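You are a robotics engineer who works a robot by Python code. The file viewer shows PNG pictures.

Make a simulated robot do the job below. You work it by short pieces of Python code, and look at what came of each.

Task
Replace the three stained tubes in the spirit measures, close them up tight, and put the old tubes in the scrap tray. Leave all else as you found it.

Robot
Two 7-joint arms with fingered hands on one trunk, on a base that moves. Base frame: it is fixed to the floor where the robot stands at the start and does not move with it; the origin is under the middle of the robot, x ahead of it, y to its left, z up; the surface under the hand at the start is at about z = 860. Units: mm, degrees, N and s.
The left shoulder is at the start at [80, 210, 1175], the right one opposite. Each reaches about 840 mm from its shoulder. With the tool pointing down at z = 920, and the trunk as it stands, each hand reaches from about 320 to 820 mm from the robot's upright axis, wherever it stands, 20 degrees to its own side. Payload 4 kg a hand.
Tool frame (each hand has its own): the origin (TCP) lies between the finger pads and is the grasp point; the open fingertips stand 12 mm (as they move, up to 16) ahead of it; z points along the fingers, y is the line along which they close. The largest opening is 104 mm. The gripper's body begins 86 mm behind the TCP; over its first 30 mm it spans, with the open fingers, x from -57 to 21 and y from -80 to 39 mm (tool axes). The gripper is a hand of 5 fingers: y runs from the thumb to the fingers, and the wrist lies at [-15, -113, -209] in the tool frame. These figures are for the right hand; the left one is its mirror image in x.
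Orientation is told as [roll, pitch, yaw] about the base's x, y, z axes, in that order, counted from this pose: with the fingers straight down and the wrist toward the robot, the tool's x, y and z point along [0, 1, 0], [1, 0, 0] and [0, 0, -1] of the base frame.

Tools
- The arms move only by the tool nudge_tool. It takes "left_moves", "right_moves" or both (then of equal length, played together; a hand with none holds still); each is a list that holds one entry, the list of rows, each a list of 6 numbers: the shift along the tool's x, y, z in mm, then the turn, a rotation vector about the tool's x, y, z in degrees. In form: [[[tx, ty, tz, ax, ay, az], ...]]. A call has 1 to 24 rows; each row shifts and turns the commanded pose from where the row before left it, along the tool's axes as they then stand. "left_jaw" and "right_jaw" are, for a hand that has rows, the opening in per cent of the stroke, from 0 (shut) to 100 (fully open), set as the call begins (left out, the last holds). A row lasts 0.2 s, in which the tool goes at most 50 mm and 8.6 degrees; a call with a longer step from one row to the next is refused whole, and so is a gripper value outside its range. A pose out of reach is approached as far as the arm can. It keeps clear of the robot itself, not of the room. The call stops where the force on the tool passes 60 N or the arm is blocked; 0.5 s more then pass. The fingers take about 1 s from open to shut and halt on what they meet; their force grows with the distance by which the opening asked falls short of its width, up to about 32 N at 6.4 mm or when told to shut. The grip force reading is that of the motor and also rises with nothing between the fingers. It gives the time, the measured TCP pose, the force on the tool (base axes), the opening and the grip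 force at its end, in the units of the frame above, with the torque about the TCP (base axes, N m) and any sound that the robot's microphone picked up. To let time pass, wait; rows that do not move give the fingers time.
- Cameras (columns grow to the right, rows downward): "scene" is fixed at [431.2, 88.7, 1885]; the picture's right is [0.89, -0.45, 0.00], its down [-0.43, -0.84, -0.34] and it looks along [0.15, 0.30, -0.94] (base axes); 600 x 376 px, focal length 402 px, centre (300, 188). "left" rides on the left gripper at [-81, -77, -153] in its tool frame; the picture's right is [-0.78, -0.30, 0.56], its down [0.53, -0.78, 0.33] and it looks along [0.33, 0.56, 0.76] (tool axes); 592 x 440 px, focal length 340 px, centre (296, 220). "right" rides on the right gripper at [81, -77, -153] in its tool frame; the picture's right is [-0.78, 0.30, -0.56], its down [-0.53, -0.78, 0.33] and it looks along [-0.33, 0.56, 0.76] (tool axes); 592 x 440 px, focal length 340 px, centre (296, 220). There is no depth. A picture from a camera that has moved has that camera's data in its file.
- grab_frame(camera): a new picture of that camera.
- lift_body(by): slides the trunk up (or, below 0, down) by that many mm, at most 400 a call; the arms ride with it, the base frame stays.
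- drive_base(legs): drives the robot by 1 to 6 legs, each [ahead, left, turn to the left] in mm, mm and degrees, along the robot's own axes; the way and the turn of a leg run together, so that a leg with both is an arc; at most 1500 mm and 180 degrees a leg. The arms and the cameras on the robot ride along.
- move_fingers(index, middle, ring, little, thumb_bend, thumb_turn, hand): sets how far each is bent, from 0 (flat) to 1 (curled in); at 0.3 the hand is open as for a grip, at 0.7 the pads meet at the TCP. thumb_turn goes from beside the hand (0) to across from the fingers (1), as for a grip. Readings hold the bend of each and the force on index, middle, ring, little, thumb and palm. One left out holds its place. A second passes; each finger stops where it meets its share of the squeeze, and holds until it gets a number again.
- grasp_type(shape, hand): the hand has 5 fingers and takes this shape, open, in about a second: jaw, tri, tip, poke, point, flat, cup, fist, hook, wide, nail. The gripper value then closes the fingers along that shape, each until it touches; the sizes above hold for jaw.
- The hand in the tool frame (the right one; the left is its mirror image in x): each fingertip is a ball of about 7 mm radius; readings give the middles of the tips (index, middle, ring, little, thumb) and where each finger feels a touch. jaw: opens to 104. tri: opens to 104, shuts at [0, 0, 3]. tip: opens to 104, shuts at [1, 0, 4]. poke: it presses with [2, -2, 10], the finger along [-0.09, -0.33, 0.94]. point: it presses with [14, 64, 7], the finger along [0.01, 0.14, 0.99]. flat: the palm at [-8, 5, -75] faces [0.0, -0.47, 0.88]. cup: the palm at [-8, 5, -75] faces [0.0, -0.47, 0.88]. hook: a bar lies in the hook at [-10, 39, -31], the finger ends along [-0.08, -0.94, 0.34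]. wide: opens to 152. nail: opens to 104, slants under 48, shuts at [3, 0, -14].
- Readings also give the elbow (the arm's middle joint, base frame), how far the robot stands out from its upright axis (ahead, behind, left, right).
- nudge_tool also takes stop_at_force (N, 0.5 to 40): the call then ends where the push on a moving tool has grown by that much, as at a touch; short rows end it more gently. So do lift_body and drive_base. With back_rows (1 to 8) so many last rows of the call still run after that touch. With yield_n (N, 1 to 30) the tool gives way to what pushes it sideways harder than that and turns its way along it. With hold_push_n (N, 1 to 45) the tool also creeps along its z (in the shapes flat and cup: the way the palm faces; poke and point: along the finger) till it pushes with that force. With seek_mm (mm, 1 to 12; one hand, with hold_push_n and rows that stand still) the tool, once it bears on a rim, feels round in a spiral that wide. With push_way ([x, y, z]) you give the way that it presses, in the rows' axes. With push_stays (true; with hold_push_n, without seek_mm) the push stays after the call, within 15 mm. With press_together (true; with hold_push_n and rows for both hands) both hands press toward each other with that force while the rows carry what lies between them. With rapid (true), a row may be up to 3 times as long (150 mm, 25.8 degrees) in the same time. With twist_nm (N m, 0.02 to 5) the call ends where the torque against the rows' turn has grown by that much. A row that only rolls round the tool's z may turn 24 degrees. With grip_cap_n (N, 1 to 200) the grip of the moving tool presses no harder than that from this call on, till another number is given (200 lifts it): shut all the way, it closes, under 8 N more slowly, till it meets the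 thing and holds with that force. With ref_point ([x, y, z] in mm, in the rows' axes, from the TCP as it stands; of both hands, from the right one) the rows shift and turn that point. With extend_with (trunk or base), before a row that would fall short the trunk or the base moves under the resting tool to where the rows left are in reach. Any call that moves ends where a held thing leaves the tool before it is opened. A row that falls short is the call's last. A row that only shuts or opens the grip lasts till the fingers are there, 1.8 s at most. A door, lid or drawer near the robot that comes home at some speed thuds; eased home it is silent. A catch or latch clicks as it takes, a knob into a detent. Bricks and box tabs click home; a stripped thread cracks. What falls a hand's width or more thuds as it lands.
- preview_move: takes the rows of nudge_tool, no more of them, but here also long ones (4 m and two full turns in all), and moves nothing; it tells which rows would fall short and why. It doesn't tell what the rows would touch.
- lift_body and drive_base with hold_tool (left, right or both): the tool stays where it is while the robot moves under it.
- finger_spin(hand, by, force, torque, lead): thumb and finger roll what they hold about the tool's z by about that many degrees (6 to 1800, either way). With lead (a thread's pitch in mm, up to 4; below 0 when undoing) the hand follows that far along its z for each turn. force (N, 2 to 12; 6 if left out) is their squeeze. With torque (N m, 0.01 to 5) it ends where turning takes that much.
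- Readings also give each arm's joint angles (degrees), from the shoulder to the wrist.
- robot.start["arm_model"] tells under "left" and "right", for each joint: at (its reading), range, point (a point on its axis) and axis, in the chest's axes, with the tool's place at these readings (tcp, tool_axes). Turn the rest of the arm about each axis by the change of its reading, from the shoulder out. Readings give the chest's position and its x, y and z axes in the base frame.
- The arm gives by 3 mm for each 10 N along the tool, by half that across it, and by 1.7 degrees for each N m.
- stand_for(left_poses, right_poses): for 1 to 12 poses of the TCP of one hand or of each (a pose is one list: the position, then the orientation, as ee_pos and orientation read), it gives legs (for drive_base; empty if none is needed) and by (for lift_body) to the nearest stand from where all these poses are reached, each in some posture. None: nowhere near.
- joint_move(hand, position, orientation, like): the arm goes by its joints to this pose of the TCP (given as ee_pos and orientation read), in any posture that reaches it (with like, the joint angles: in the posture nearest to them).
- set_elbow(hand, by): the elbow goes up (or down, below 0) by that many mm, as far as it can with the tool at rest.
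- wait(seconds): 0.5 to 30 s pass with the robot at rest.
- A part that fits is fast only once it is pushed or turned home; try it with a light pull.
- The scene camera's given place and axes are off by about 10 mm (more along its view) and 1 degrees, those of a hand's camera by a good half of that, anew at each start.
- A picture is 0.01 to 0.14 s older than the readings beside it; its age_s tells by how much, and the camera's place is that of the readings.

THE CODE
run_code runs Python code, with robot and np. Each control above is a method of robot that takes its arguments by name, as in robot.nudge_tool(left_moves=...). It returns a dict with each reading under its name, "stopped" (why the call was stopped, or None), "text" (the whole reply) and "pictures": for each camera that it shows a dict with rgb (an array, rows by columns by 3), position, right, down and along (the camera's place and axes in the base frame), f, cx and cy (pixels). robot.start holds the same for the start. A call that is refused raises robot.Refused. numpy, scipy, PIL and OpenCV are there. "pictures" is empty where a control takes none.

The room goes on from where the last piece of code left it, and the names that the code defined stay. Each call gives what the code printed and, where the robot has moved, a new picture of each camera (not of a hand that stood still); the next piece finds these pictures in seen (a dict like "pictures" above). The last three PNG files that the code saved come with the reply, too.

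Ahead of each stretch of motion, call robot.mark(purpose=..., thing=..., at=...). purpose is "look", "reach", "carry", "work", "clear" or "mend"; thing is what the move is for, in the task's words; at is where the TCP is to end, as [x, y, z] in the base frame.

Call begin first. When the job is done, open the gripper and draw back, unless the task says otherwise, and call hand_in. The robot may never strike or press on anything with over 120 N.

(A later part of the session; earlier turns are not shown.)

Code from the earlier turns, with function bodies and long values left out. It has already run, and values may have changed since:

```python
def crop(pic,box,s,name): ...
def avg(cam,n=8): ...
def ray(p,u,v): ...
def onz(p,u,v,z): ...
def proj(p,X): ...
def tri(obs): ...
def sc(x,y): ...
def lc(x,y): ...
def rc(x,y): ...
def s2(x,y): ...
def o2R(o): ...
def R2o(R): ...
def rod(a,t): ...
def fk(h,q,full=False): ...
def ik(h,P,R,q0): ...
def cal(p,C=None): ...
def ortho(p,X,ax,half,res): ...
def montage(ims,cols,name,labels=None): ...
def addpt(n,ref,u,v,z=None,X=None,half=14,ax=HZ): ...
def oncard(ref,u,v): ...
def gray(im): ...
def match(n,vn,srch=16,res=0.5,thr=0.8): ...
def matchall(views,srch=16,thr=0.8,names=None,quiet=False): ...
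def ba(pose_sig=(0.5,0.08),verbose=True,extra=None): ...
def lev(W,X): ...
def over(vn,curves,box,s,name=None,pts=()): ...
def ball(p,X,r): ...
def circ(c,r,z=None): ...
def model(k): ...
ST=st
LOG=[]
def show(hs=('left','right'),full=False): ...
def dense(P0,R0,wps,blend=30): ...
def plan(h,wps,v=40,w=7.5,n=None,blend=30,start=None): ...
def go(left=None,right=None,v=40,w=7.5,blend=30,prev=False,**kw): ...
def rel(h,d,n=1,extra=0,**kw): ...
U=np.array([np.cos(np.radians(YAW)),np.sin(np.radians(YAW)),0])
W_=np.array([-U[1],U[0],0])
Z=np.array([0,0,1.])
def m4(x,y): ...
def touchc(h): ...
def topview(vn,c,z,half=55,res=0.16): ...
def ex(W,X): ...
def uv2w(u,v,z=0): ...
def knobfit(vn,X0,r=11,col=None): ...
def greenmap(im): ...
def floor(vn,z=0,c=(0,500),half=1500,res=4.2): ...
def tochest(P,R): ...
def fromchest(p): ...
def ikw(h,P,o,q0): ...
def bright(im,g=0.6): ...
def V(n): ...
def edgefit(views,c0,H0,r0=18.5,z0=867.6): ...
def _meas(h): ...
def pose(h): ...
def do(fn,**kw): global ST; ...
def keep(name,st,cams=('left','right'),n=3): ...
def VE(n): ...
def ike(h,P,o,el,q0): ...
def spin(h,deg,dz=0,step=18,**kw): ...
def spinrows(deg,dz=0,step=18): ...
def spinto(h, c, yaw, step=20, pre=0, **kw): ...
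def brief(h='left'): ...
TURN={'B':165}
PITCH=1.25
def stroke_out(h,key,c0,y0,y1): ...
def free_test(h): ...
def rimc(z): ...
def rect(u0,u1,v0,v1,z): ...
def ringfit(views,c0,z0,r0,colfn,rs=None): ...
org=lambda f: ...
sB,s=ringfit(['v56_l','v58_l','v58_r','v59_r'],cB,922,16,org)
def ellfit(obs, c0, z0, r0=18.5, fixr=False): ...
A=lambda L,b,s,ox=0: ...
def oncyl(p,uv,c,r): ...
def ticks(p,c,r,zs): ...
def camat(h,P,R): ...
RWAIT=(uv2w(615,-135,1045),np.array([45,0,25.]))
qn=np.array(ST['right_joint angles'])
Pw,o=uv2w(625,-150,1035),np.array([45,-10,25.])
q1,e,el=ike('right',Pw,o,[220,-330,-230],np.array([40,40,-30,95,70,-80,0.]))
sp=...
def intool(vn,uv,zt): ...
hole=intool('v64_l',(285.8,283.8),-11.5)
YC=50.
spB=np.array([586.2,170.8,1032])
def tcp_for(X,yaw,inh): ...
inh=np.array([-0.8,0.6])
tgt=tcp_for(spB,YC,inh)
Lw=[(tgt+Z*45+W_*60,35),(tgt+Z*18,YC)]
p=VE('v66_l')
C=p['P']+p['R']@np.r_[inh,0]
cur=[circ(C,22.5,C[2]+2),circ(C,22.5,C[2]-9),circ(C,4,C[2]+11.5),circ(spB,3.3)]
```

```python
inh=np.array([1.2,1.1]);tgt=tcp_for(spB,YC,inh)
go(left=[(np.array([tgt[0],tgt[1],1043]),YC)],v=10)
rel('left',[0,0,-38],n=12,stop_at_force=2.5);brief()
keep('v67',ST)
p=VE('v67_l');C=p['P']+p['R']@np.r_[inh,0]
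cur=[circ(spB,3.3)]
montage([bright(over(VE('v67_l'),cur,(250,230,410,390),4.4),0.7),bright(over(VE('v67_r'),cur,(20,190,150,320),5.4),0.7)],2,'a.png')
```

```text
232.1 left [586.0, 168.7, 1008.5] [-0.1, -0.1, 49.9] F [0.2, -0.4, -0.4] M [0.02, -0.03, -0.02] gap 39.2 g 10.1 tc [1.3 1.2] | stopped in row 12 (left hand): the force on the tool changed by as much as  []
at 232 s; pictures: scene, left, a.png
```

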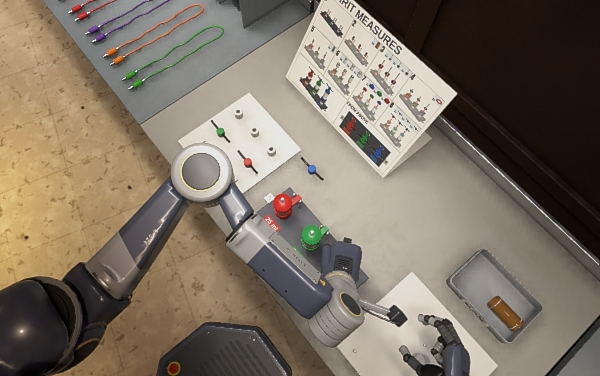

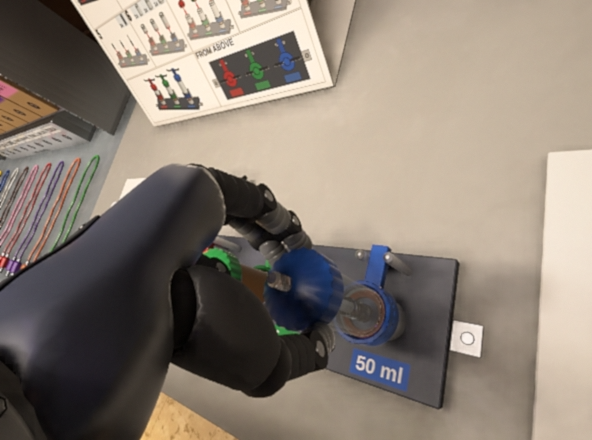

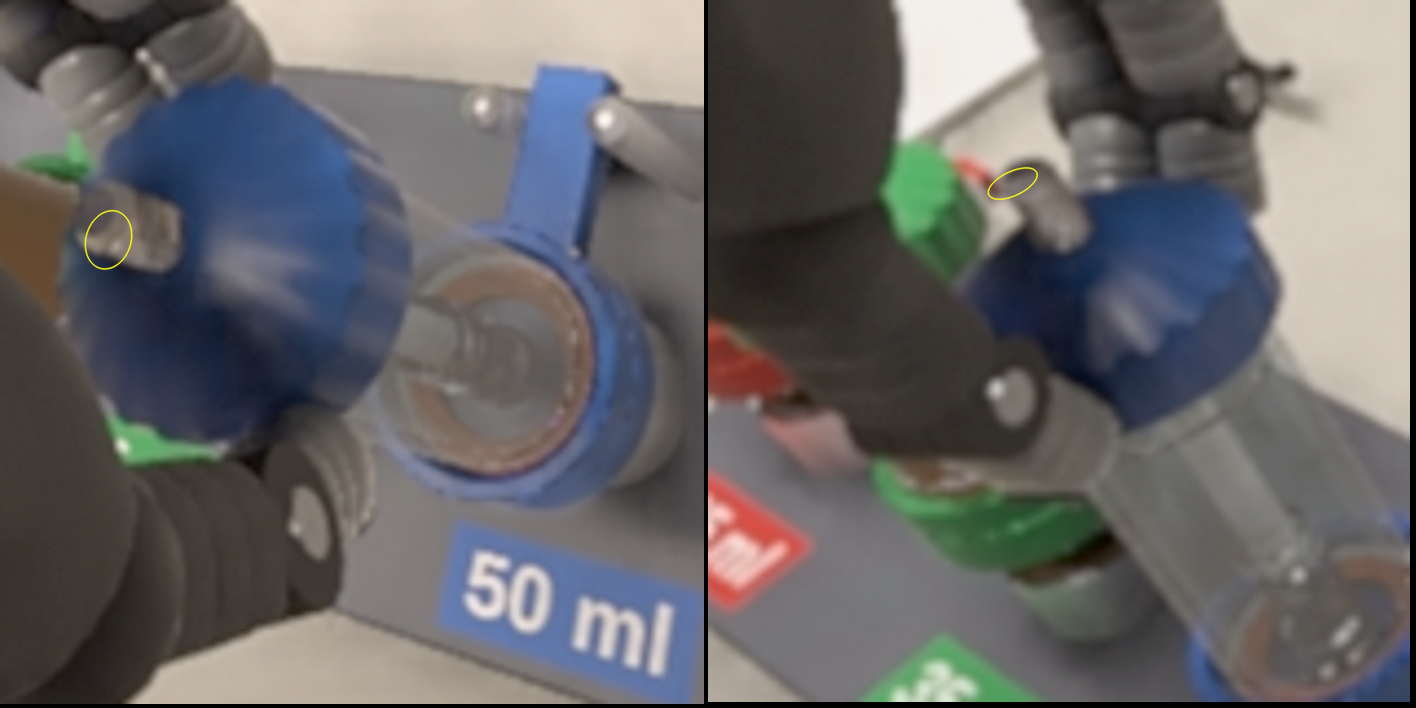

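```python
show('lr') if False else None
print(ST['text'] if isinstance(ST,dict) and 'text' in ST else ST.keys())
```

```text
time: 232.1
left_ee_pos: [586.0, 168.7, 1008.5]
left_orientation: [-0.1, -0.1, 49.9]
left_ft_force: [0.2, -0.4, -0.4]
left_moment: [0.02, -0.03, -0.02]
left_finger_gap: 39.2
left_finger_force: 10.1
left_shape: tri
left_bend: [0.54, 0.54, 1.0, 1.0, 0.55, 1.0]
left_finger forces: [4.6, 5.6, 0.0, 0.0, 9.4, 0.0]
left_fingertips: [[-7.9, 27.0, 4.1], [9.0, 27.5, 4.6], [26.0, -4.1, -66.2], [36.8, -6.1, -71.2], [-0.1, -26.2, 3.0]]
left_touch: [[-6.7, 23.0, 5.0], [7.0, 22.8, 4.2], -, -, [0.1, -21.0, 3.3]]
left_joint angles: [5.6, 93.9, -102.0, 87.2, 62.0, -96.5, 119.7]
left_elbow: [409.0, 373.8, 1282.0]
right_ee_pos: [643.0, -7.2, 1035.5]
right_orientation: [45.1, -10.1, 25.2]
right_ft_force: [-0.2, -0.5, 0.2]
right_moment: [0.01, 0.01, -0.02]
right_finger_gap: 53.2
right_finger_force: 0.1
right_shape: tri
right_bend: [0.49, 0.5, 0.95, 0.96, 0.5, 1.0]
right_finger forces: [0.1, 0.0, 0.1, 0.0, 0.1, 0.1]
right_fingertips: [[9.4, 34.2, 3.5], [-8.8, 34.0, 4.2], [-25.4, -7.7, -55.6], [-35.8, -9.0, -60.3], [0.4, -35.0, 3.3]]
right_joint angles: [70.8, 62.8, -86.7, 93.0, 105.7, -43.5, 1.9]
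right_elbow: [344.7, -389.9, 1116.9]
left joints allow a turn about the tool's z of: [240.0, -90.0]
trunk travel left (down, up): [-633.0, 207.0]
robot x, y, heading: [96.3, 39.1, 12.3]
stands out: [594.0, 270.0, 317.0, 542.0]
chest position: [100.8, 38.4, 1257.5]
chest axes: [[0.9759, 0.2181, -0.0028], [-0.2181, 0.9759, 0.001], [0.003, -0.0004, 1.0]]
stopped in row 12 (left hand): the force on the tool changed by as much as was asked; the commanded pose now lies on the row's line, as far along as the tool got
at 232 s; pictures: none, as the robot has not moved
```

```python
from PIL import Image
keep('v68',ST,('left','right','scene'))
ims=[OLD['v68_l']['rgb'],OLD['v68_r']['rgb'],OLD['v68_s']['rgb']]
for k,n in (('v68_l','a'),('v68_r','b'),('v68_s','c')):
    im=Image.fromarray(np.clip(OLD[k]['rgb'],0,255).astype(np.uint8));im.resize((im.width*2,im.height*2),Image.LANCZOS).save(f'{n}.png')
print(TURN)
# history of the blue cap removal
for fn,kw,st in LOG[-60:]:
    print(st['time'],fn,{k:v for k,v in kw.items() if 'moves' not in k},st['left_ee_pos'],st['left_orientation'][2],st['left_ft_force'],st['left_moment'][2],st['left_finger_gap'],(st['stopped'] or '')[:40])
```

```text
{'B': 1265.0}
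90.6 joint_move {'hand': 'right', 'position': [560.0, 20.0, 1085.0], 'orientation': [65.0, 0.0, -17.0], 'like': [-60.6, -13.5, 62.2, 134.0, 29.0, -57.6, 62.4]} [485.1, 659.7, 882.4] 13.0 [-0.2, -0.2, 0.0] -0.04 42.2 
95.1 set_elbow {'hand': 'right', 'by': -190} [485.4, 659.2, 881.6] 13.0 [-1.0, 0.3, -0.1] -0.02 42.2 
101.3 nudge_tool {'right_jaw': 68} [585.9, 170.2, 1064.6] 13.0 [0.3, 0.4, 0.0] 0.02 42.2 
103.1 nudge_tool {} [585.6, 170.8, 1034.6] 13.0 [1.1, 0.7, -0.2] 0.0 42.2 
105.9 nudge_tool {'right_jaw': 0, 'left_jaw': 0, 'grip_cap_n': 18} [585.7, 170.7, 1034.6] 12.9 [0.4, -0.6, -0.6] -0.03 12.7 
107.9 nudge_tool {'stop_at_force': 16} [585.6, 170.5, 1043.4] 13.0 [-0.4, 0.1, 0.0] -0.03 11.3 
108.9 nudge_tool {'grip_cap_n': 9} [584.3, 171.0, 1060.9] 13.0 [-0.2, 0.7, -0.3] -0.03 12.0 
112.3 nudge_tool {} [662.0, 458.5, 890.2] 12.8 [0.9, 0.6, -0.4] -0.03 11.7 
114.1 nudge_tool {'stop_at_force': 2} [661.5, 456.4, 872.2] 12.8 [-0.8, 0.5, 1.7] 0.01 11.7 
115.0 nudge_tool {'stop_at_force': 1.5} [662.0, 456.8, 872.2] 12.8 [-1.0, 0.1, 0.3] -0.02 11.6 stopped in row 2 (left hand): the force 
116.7 nudge_tool {'left_jaw': 38} [661.8, 456.7, 872.1] 12.8 [-0.3, 0.6, 0.2] -0.01 40.1 
121.1 nudge_tool {'left_jaw': 62} [584.5, 169.7, 1043.3] -125.2 [-0.8, 0.6, -0.1] 0.01 62.0 
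122.3 nudge_tool {} [584.7, 171.1, 1005.8] -125.0 [0.7, -0.4, -0.2] 0.02 62.0 
124.2 nudge_tool {'left_jaw': 0, 'grip_cap_n': 24} [584.6, 171.0, 1005.9] -125.0 [-0.2, 0.0, 0.2] -0.03 34.0 
125.8 nudge_tool {'twist_nm': 0.8} [585.0, 170.9, 1006.1] -94.9 [1.3, -0.5, 0.4] -0.03 33.5 
128.2 nudge_tool {'grip_cap_n': 12, 'twist_nm': 0.5} [583.8, 171.1, 1006.5] 40.0 [-0.2, 0.3, 1.5] -0.01 36.1 
131.6 nudge_tool {'left_jaw': 54} [584.3, 171.1, 1006.5] -125.2 [-0.7, -0.4, 0.5] -0.05 56.1 
135.0 nudge_tool {'left_jaw': 0, 'grip_cap_n': 12, 'twist_nm': 0.5} [584.4, 172.2, 1007.4] 45.1 [0.5, 0.0, 0.1] 0.0 37.1 
136.3 nudge_tool {'stop_at_force': 3} [584.6, 172.2, 1007.7] 44.9 [1.2, 0.1, -2.3] 0.04 37.2 stopped in row 3 (left hand): the force 
139.6 nudge_tool {'left_jaw': 54} [584.7, 170.4, 1009.2] -125.0 [-0.1, -0.4, 0.5] 0.01 56.8 
143.1 nudge_tool {'grip_cap_n': 12, 'twist_nm': 0.5, 'left_jaw': 0} [585.0, 170.9, 1010.1] 45.0 [-0.4, 1.2, -0.2] -0.04 37.0 
144.3 nudge_tool {'stop_at_force': 3} [584.6, 170.8, 1009.5] 45.0 [0.3, 1.2, -0.5] -0.03 36.7 stopped in row 3 (left hand): the force 
147.8 nudge_tool {'left_jaw': 54} [584.1, 170.3, 1008.9] -139.9 [-0.8, -0.2, 0.7] 0.02 56.1 
151.4 nudge_tool {'grip_cap_n': 12, 'twist_nm': 0.5, 'left_jaw': 0} [586.1, 171.4, 1008.7] 45.3 [-0.1, 0.9, 1.8] -0.02 36.4 
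154.9 nudge_tool {'left_jaw': 54} [585.8, 170.1, 1008.9] -140.3 [0.1, -0.9, 1.0] 0.01 56.4 
158.6 nudge_tool {'grip_cap_n': 12, 'twist_nm': 0.5, 'left_jaw': 0} [584.9, 170.6, 1009.1] 45.0 [0.3, 1.3, 1.2] 0.0 36.3 
160.0 nudge_tool {'stop_at_force': 3} [584.5, 171.9, 1009.8] 44.9 [-0.1, -0.3, -1.6] 0.01 36.2 stopped in row 4 (left hand): the force 
163.5 nudge_tool {'left_jaw': 54} [586.2, 169.3, 1009.3] -147.9 [0.5, -1.2, 0.4] 0.02 56.7 
167.4 nudge_tool {'grip_cap_n': 12, 'twist_nm': 0.5, 'left_jaw': 0} [585.8, 171.0, 1011.0] 47.0 [0.1, 0.7, 1.2] -0.04 36.2 
170.9 nudge_tool {'left_jaw': 54} [586.2, 170.2, 1010.2] -148.2 [-0.5, -0.3, 0.5] 0.01 56.6 
174.5 nudge_tool {'grip_cap_n': 12, 'twist_nm': 0.5, 'left_jaw': 0} [584.6, 169.8, 1010.9] 47.1 [-0.6, 2.2, 3.7] -0.02 32.4 
175.8 nudge_tool {'stop_at_force': 3} [585.8, 169.8, 1016.0] 47.1 [-1.0, 1.5, -0.8] 0.02 33.4 
176.9 nudge_tool {} [580.0, 175.7, 1015.4] 47.1 [0.7, -0.1, 0.2] -0.01 34.2 
178.2 nudge_tool {'stop_at_force': 2} [579.7, 177.2, 1010.0] 47.1 [0.4, 0.0, 0.7] -0.01 33.6 
180.2 nudge_tool {'left_jaw': 56} [584.1, 171.8, 1009.6] 35.2 [-0.2, -0.2, -0.6] 0.0 58.8 
181.7 nudge_tool {'left_jaw': 35, 'grip_cap_n': 10} [584.4, 170.8, 1008.4] 35.3 [0.3, 0.6, -0.4] 0.0 40.3 
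182.8 nudge_tool {'stop_at_force': 3} [584.4, 170.2, 1011.8] 35.4 [-0.8, 0.9, -0.1] 0.0 39.6 stopped in row 3 (left hand): the force 
184.2 nudge_tool {'twist_nm': 0.4} [584.2, 170.7, 1009.4] 57.1 [0.4, 1.4, 0.4] 0.01 39.7 
185.4 nudge_tool {'stop_at_force': 3} [584.0, 170.8, 1019.2] 56.9 [0.6, -0.4, 0.2] -0.01 39.4 
186.7 nudge_tool {} [584.2, 171.3, 1054.7] 56.9 [0.1, 0.1, -0.2] -0.03 39.4 
190.1 nudge_tool {} [573.9, 413.5, 1075.2] -25.1 [0.6, 0.0, -0.3] 0.0 39.5 
191.2 nudge_tool {'stop_at_force': 5, 'grip_cap_n': 12} [573.9, 413.2, 1075.3] -25.1 [0.1, 0.7, -0.1] 0.02 39.5 
192.9 nudge_tool {} [573.8, 413.3, 1075.3] -25.1 [0.0, -0.4, 0.4] -0.01 39.5 
197.1 nudge_tool {} [574.1, 413.0, 1075.3] -25.1 [0.9, 0.3, 0.1] 0.01 39.5 
198.3 nudge_tool {} [574.0, 413.2, 1075.8] -25.1 [0.0, -0.1, 0.1] 0.0 39.5 
199.8 nudge_tool {'stop_at_force': 2.5} [574.1, 413.2, 1075.6] -25.1 [-0.9, -0.1, -0.2] -0.02 39.5 stopped in row 5 (right hand): the force
201.4 nudge_tool {'right_jaw': 50} [573.9, 413.3, 1075.8] -25.1 [-0.1, -0.1, -0.4] -0.02 39.5 
204.5 nudge_tool {'right_jaw': 56} [573.7, 413.4, 1075.8] -25.1 [0.6, 0.9, 0.5] 0.02 39.4 
205.6 nudge_tool {} [573.8, 413.6, 1075.8] -25.1 [-0.4, 0.5, -0.2] -0.03 39.4 
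207.3 nudge_tool {'right_jaw': 24, 'grip_cap_n': 9} [573.8, 413.5, 1075.8] -25.1 [-0.5, 0.7, -0.1] 0.01 39.4 
209.8 nudge_tool {} [573.8, 413.3, 1075.9] -25.1 [0.9, 0.8, 0.2] -0.02 39.4 
211.6 nudge_tool {} [573.8, 413.5, 1075.7] -25.1 [-0.2, 0.0, -0.2] 0.02 39.4 
212.4 nudge_tool {} [573.9, 413.5, 1075.7] -25.1 [-0.8, 1.0, -0.8] -0.02 39.4 
214.2 nudge_tool {'stop_at_force': 2.5} [574.0, 413.5, 1075.5] -25.1 [0.1, -0.1, -0.8] 0.0 39.4 stopped in row 6 (right hand): the force
216.1 nudge_tool {'right_jaw': 52} [573.8, 413.5, 1075.8] -25.1 [-0.8, -0.8, -0.2] 0.01 39.4 
218.6 nudge_tool {} [573.7, 413.3, 1075.7] -25.1 [-0.2, -0.4, 0.8] 0.03 39.9 
224.9 joint_move {'hand': 'right', 'position': [642.7132637711562, -6.682856621838653, 1035.0], 'orientation': [45.0, -10.0, 25.0], 'like': [47.0, 32.0, -34.7, 93.1, 70.8, -78.8, 1.8]} [573.1, 412.6, 1075.9] -25.1 [0.8, -0.4, -0.6] 0.0 39.9 
228.5 nudge_tool {} [585.8, 170.6, 1050.3] 49.9 [0.6, -0.1, -0.1] -0.01 38.8 
229.1 nudge_tool {} [586.9, 168.7, 1040.9] 50.0 [-1.1, 0.3, -0.2] 0.01 38.8 
232.1 nudge_tool {'stop_at_force': 2.5} [586.0, 168.7, 1008.5] 49.9 [0.2, -0.4, -0.4] -0.02 39.2 stopped in row 12 (left hand): the force
at 232 s; pictures: a.png, b.png, c.png
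```

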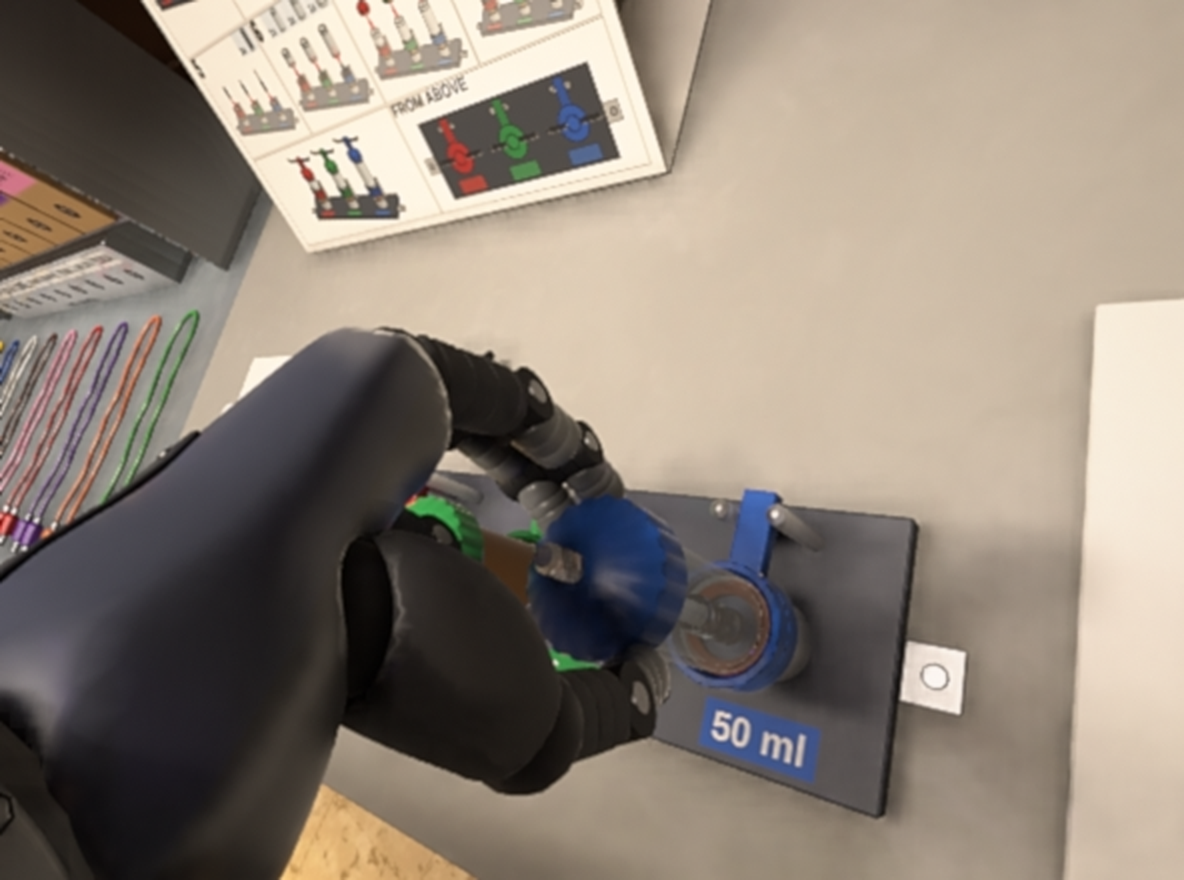

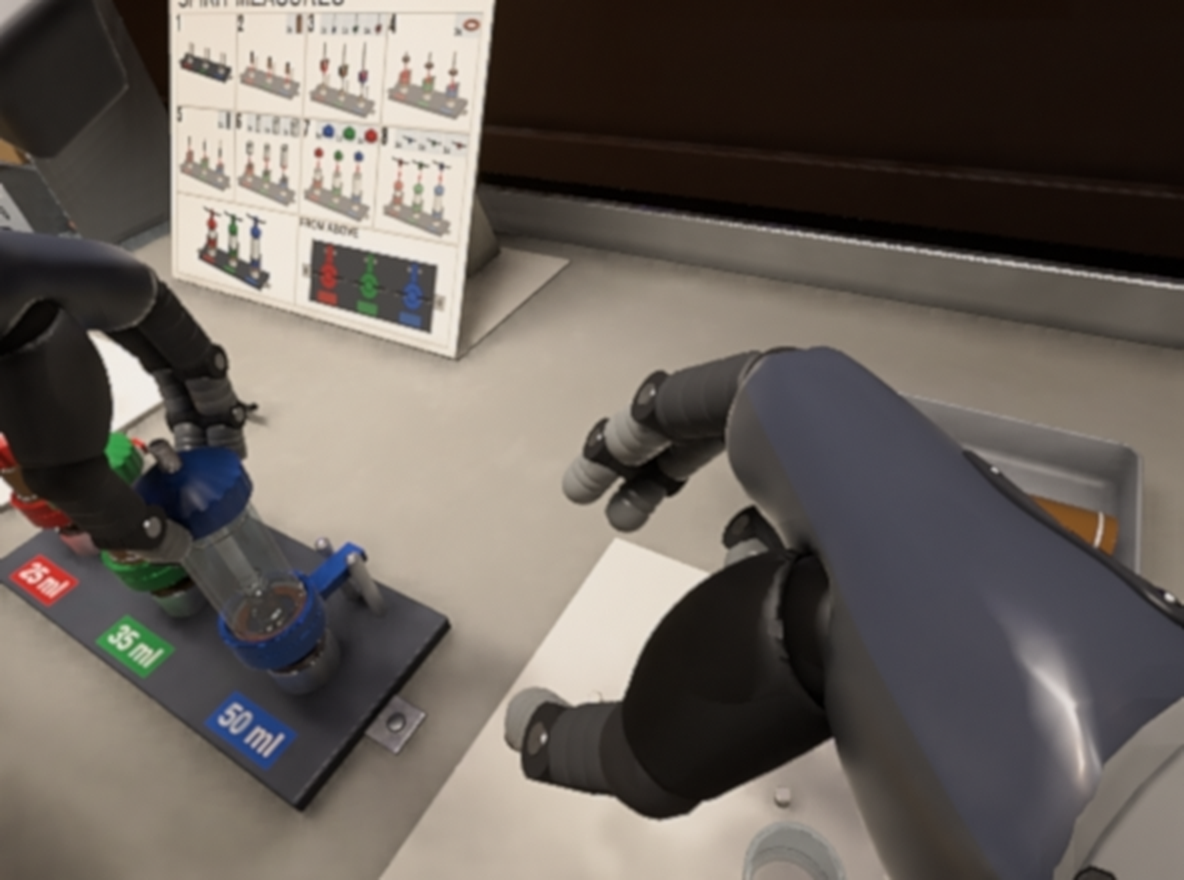

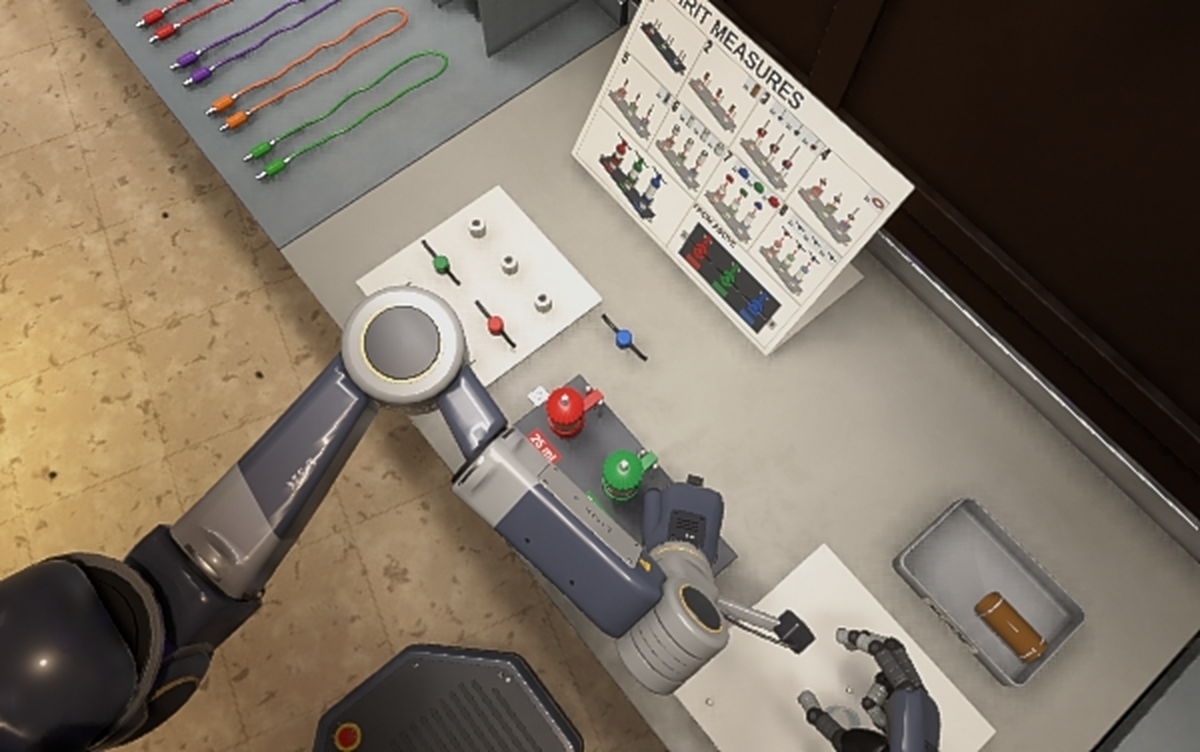

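```python
robot.mark(purpose='work',thing='blue cap (50 ml measure): screw on',at=[586,170,1007])
print(touchc('left'))
spin('left',-190,dz=0,step=18,ref_point=[1.0,1.0,0],hold_push_n=2.5,twist_nm=0.35)
brief('left');show(('left',),True)
TURN['Bin']=50-ST['left_orientation'][2]
keep('v69',ST,('left','right'))
montage([OLD['v69_l']['rgb'],OLD['v69_r']['rgb']],2,'a.png')
```

```text
(array([1.3, 1.2]), 27.4, array([ 585.7,  170.5, 1008.5]))
235.1 left [585.7, 170.8, 1008.9] [0.5, -0.4, -139.8] F [0.1, -1.2, 0.9] M [-0.07, 0.05, 0.03] gap 39.7 g 9.8 tc [-1.6  1.2] | None []
t 235.1 stopped: None
  left [585.7, 170.8, 1008.9] [0.5, -0.4, -139.8] F [0.1, -1.2, 0.9] M [-0.07, 0.05, 0.03] gap 39.7 grip 9.8 [5.0, 5.2, 0.0, 0.0, 8.9, 0.0]
   tips [[-7.4, 28.1, 4.1], [8.3, 26.9, 4.8], [26.0, -4.1, -66.2], [36.8, -6.1, -71.2], [-0.9, -26.3, 3.3]] q [4.2, 82.9, -82.0, 38.9, 113.3, -105.8, -113.6] elb [408.6, 367.0, 1219.0]
   > left_touch: [[-7.1, 23.2, 5.0], [6.9, 23.1, 4.2], -, -, [-1.0, -21.1, 3.1]]
   > left joints allow a turn about the tool's z of: [50.0, -280.0]
at 235 s; pictures: scene, left, a.png
```

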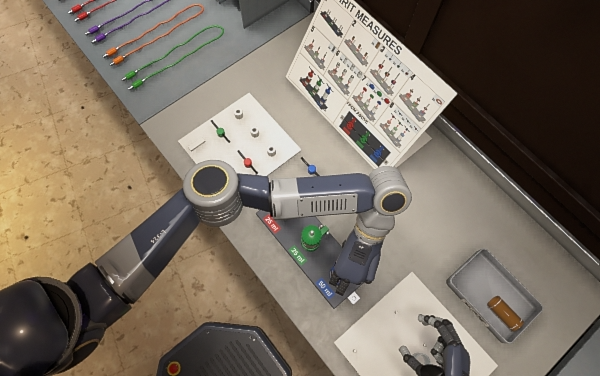

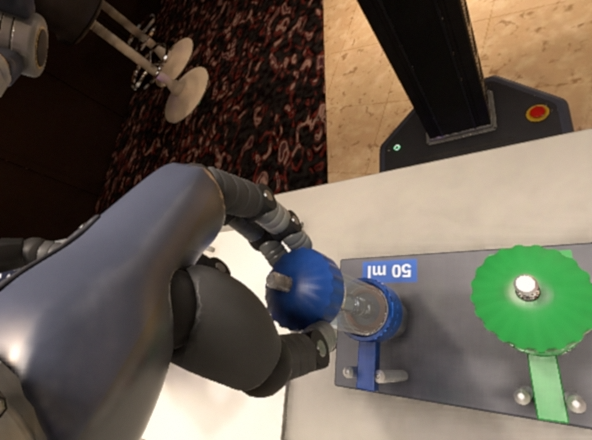

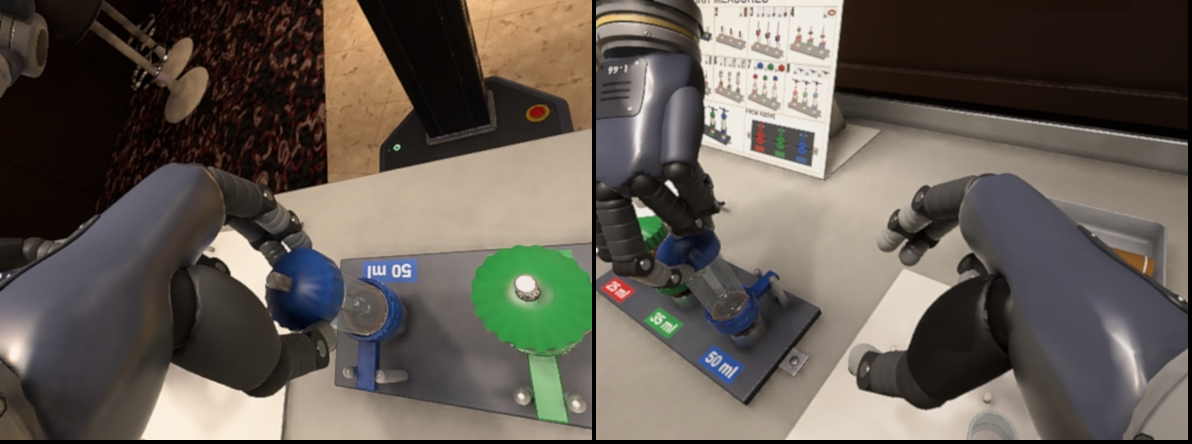

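```python
def stroke_in(h,key,c0,y0=48,y1=-145,tw=0.3,g=12,jaw=33):
    z=max(c0[2]-TURN[key]/360*PITCH,c0[2]-3.0)
    spinto(h,np.r_[c0[:2],z],y0,step=23,pre=1,**{h+'_jaw':54})
    if ST['stopped']: brief(h);return False
    z1=max(c0[2]-(TURN[key]+y0-y1)/360*PITCH,c0[2]-3.6)
    spinto(h,np.r_[c0[:2],z1],y1,step=19,pre=2,grip_cap_n=g,twist_nm=tw,**{h+'_jaw':jaw})
    TURN[key]+=(y0-ST[h+'_orientation'][2]);brief(h);print('   turned',TURN[key])
    return not ST['stopped']
cBin=np.array([585.6,170.6,1008.8])
for i in range(2):
    if not stroke_in('left','Bin',cBin): break
keep('v70',ST,('left','right'))
montage([OLD['v70_l']['rgb'],OLD['v70_r']['rgb']],2,'a.png')
```

```text
242.9 left [584.9, 171.2, 1007.4] [0.1, -0.4, -144.8] F [-0.1, 0.4, -0.3] M [-0.01, 0.04, -0.03] gap 37.7 g 8.4 tc [0.4 0.3] | None []
   turned 382.6
250.9 left [584.6, 169.3, 1006.0] [0.3, -0.1, -144.7] F [0.4, 0.7, 2.0] M [0.04, -0.01, 0.03] gap 36.9 g 11.9 tc [ 0.2 -0.9] | None []
   turned 575.3
at 251 s; pictures: scene, left, a.png
```

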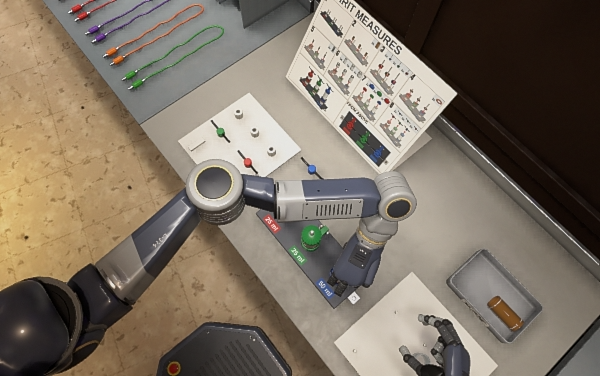

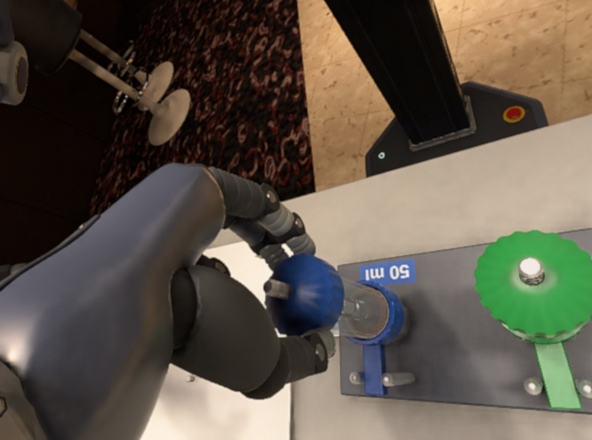

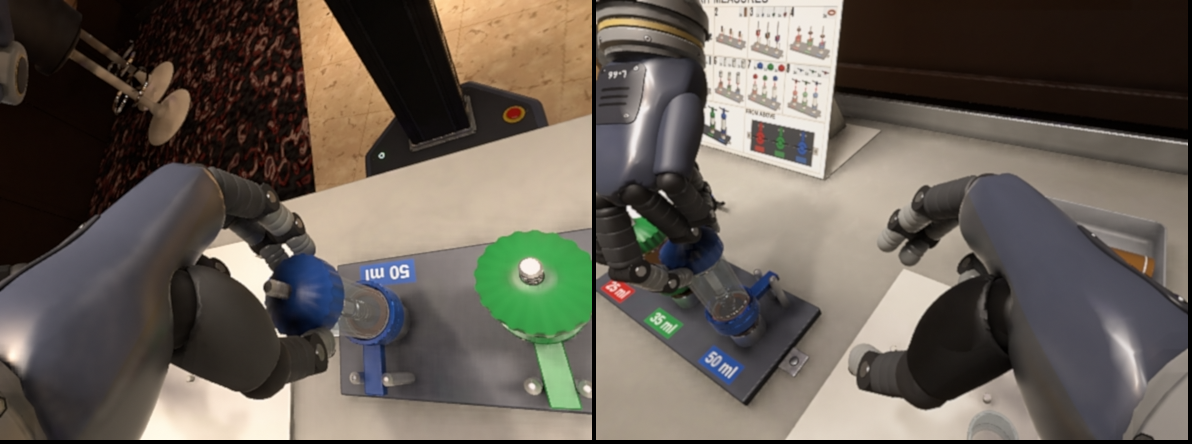

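```python
ims=[]
for vn in ('v68','v69','v70'):
    ims.append(np.array(crop(OLD[vn+'_l'],(250,235,360,345),4,'t.png')))
for vn in ('v68','v69','v70'):
    ims.append(np.array(crop(OLD[vn+'_r'],(50,205,160,315),4,'t.png')))
montage(ims,3,'a.png')
import os; os.remove('t.png')
```

```text
at 251 s; pictures: a.png
```

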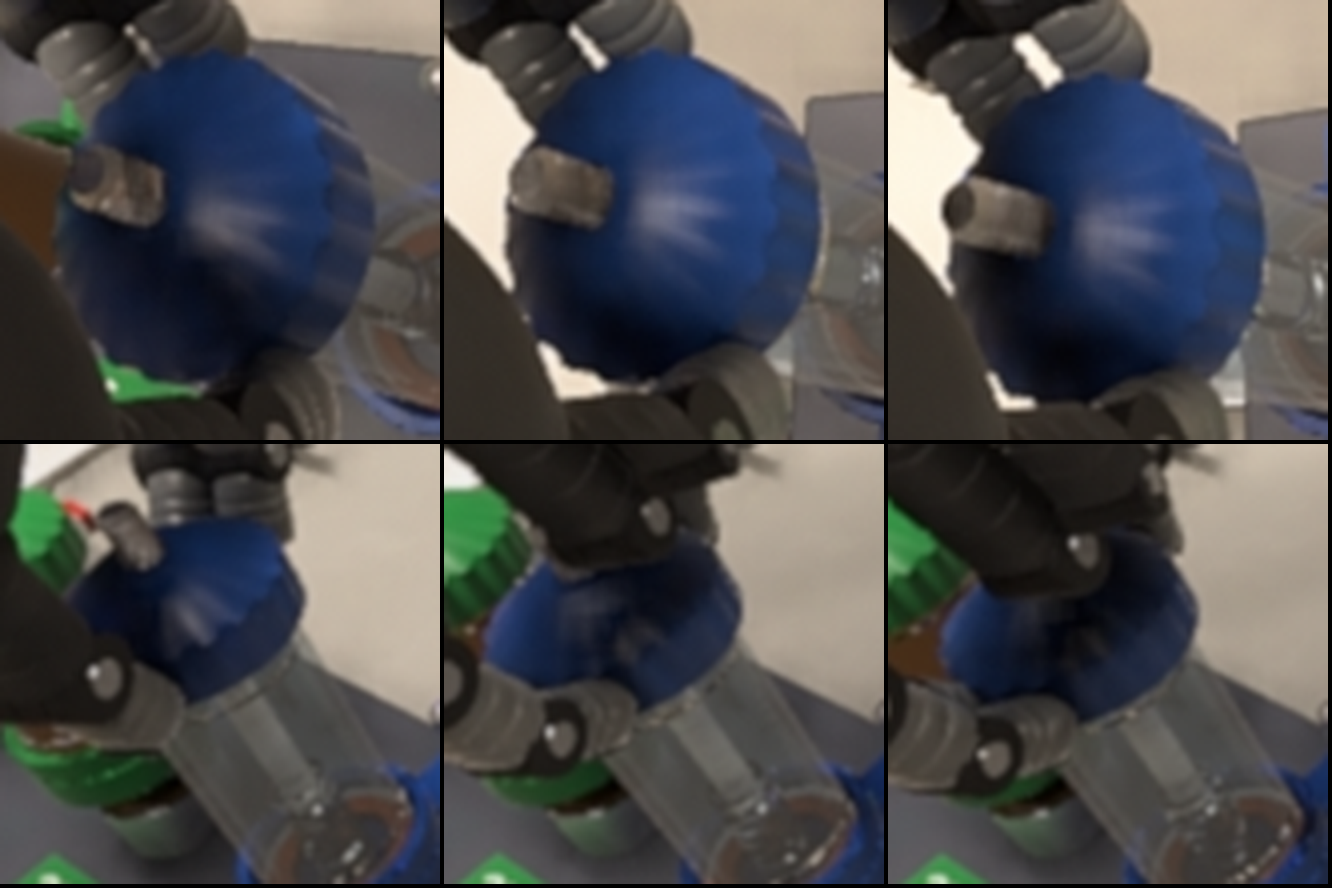

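```python
for i in range(3):
    if not stroke_in('left','Bin',cBin): break
keep('v71',ST,('left','right'))
ims=[]
for vn in ('v70','v71'):
    ims.append(np.array(crop(OLD[vn+'_l'],(250,235,420,365),3,'t.png')))
for vn in ('v70','v71'):
    ims.append(np.array(crop(OLD[vn+'_r'],(30,205,200,365),3,'t.png')))
montage(ims,2,'a.png');os.remove('t.png')
```

```text
259.0 left [585.0, 170.6, 1005.8] [-0.1, 0.0, -145.1] F [0.0, -0.5, 1.2] M [-0.01, 0.04, 0.0] gap 37.3 g 12.1 tc [ 0.  -0.1] | None []
   turned 768.4
267.1 left [584.9, 168.8, 1006.2] [0.0, -0.4, -145.0] F [0.3, 1.0, 3.1] M [0.03, -0.06, 0.05] gap 36.5 g 10.8 tc [ 1.3 -0.9] | None []
   turned 961.4
276.0 left [585.9, 172.1, 1004.6] [0.0, -0.2, -144.4] F [-0.5, -0.1, 0.0] M [0.01, -0.01, 0.01] gap 33.6 g 0.1 tc [ 0. -1.] | stopped in row 14 (left hand): the held thing left the tool; the commanded  []
   turned 1153.8
at 276 s; pictures: scene, left, a.png
```

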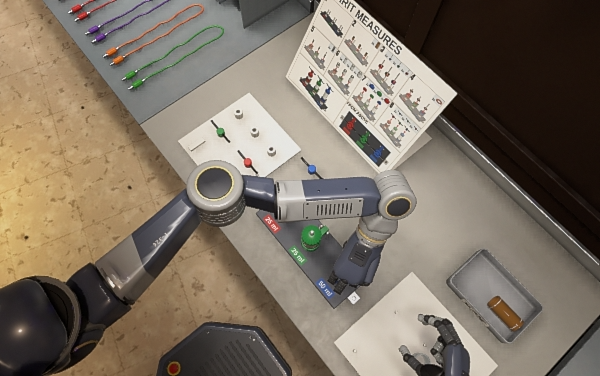

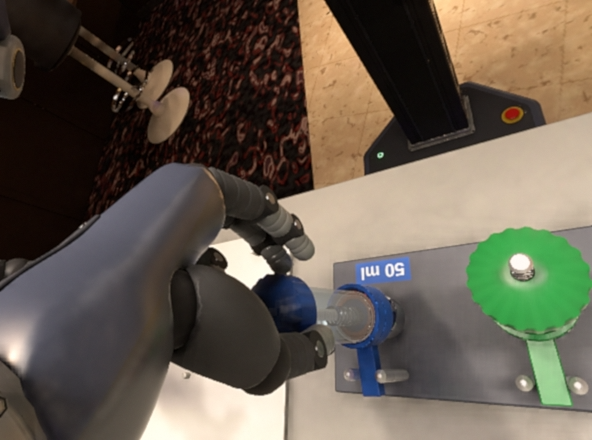

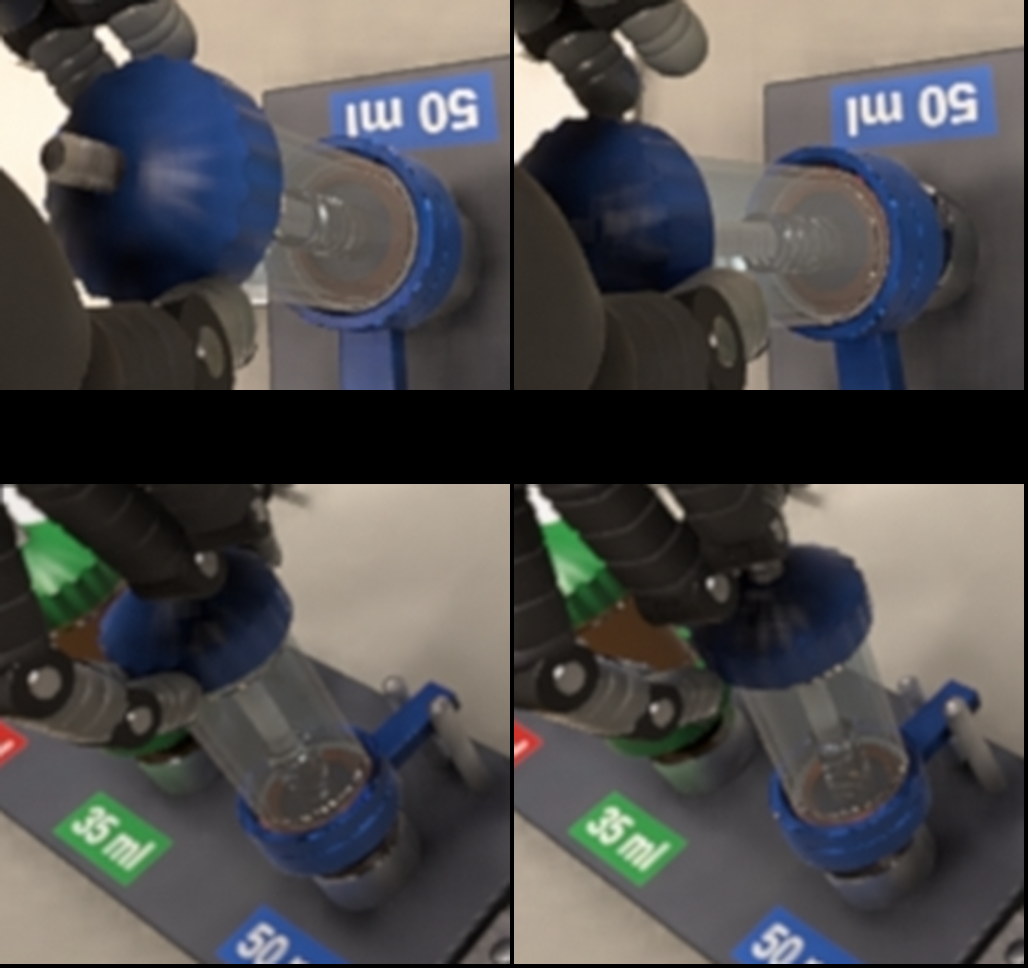

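```python
show(('left',),True)
keep('v72',ST,('left','right','scene'),n=5)
a=np.array(crop(OLD['v72_l'],(235,235,425,405),5,'a.png'))
b=np.array(crop(OLD['v72_r'],(60,205,220,365),6,'b.png'))
```

```text
t 276.0 stopped: stopped in row 14 (left hand): the held thing left the tool; the commanded pose is now the measured one
  left [585.9, 172.1, 1004.6] [0.0, -0.2, -144.4] F [-0.5, -0.1, 0.0] M [0.01, -0.01, 0.01] gap 33.6 grip 0.1 [0.0, 0.2, 0.0, 0.0, 0.1, 0.0]
   tips [[-8.0, 24.3, 4.5], [8.7, 24.1, 4.5], [25.5, -7.2, -54.3], [36.4, -7.9, -62.0], [0.6, -27.5, 3.4]] q [2.2, 84.6, -88.3, 36.5, 117.4, -106.0, -119.0] elb [413.3, 356.5, 1230.1]
   > left joints allow a turn about the tool's z of: [50.0, -280.0]
   > stopped in row 14 (left hand): the held thing left the tool; the commanded pose is now the measured one
at 276 s; pictures: a.png, b.png
```

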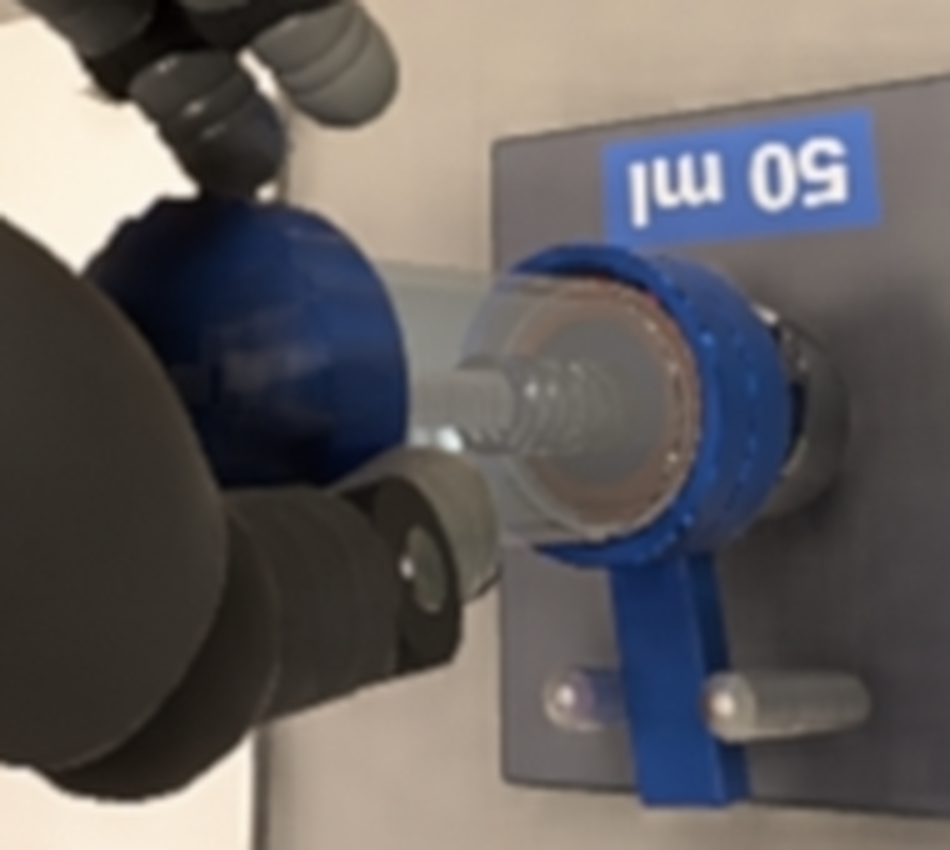

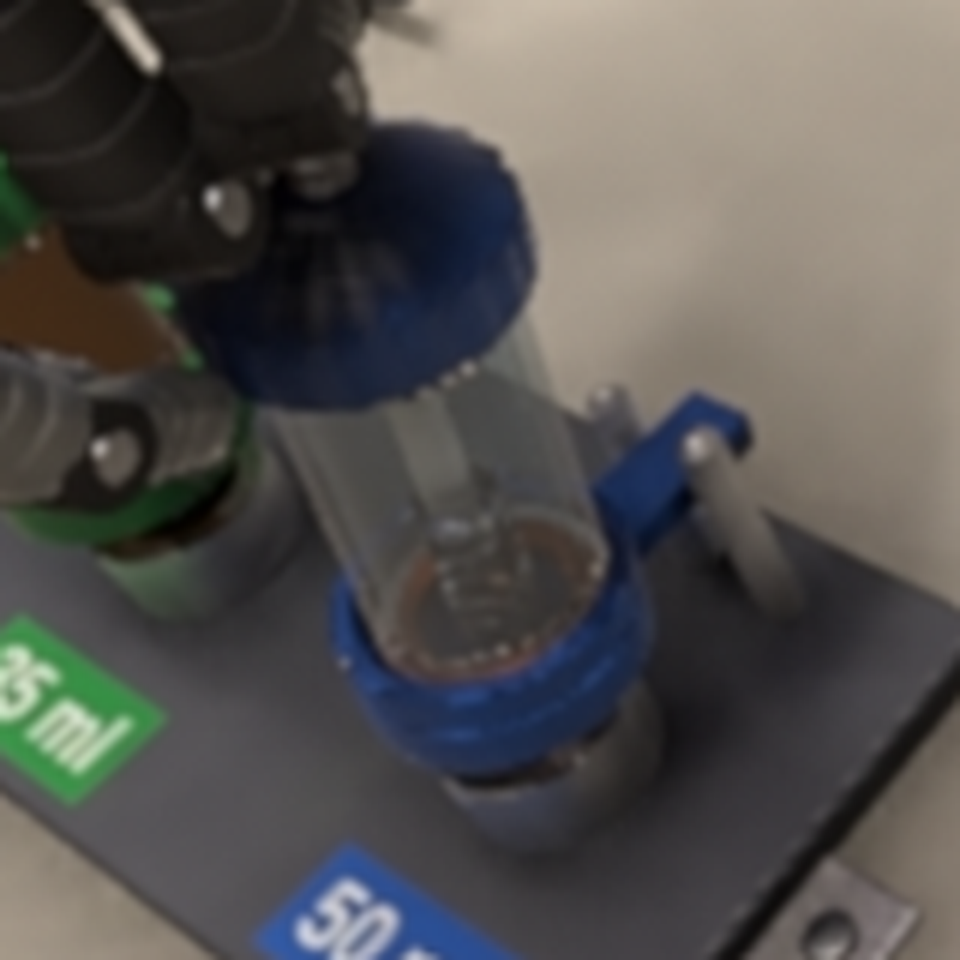

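```python
def circ3(c,ax,r):
    ax=np.array(ax,float);ax/=np.linalg.norm(ax);a=np.cross(ax,[0,1,0]);a/=np.linalg.norm(a);b=np.cross(ax,a)
    t=np.linspace(0,2*np.pi,60);return np.array(c)+r*(np.outer(np.cos(t),a)+np.outer(np.sin(t),b))
def model(c0,ax,zt=1042.3):
    ax=np.array(ax,float);ax/=np.linalg.norm(ax);o=lambda z:np.array(c0)+ax*(z-921)
    return [circ3(o(zt-35),ax,22.5),circ3(o(zt-46.5),ax,22.5),circ3(o(925.5),ax,23),circ3(o(921),ax,18),circ3(o(zt-9.5),ax,4)]
def blue(im): return np.clip((im[...,2]-im[...,0])/(im.sum(-1)+20)*6,0,1)
ims=[]
for vn,c0,ax in (('v70',[585.4,170.3,921],[0,0,1]),('v72',[586,164,924],[0.03,-0.15,1])):
    ims.append(over(vn+'_l',model(c0,ax),(235,235,425,405),3));ims.append(over(vn+'_r',model(c0,ax),(50,205,220,375),3))
montage(ims,2,'a.png')
```

```text
at 276 s; pictures: a.png
```

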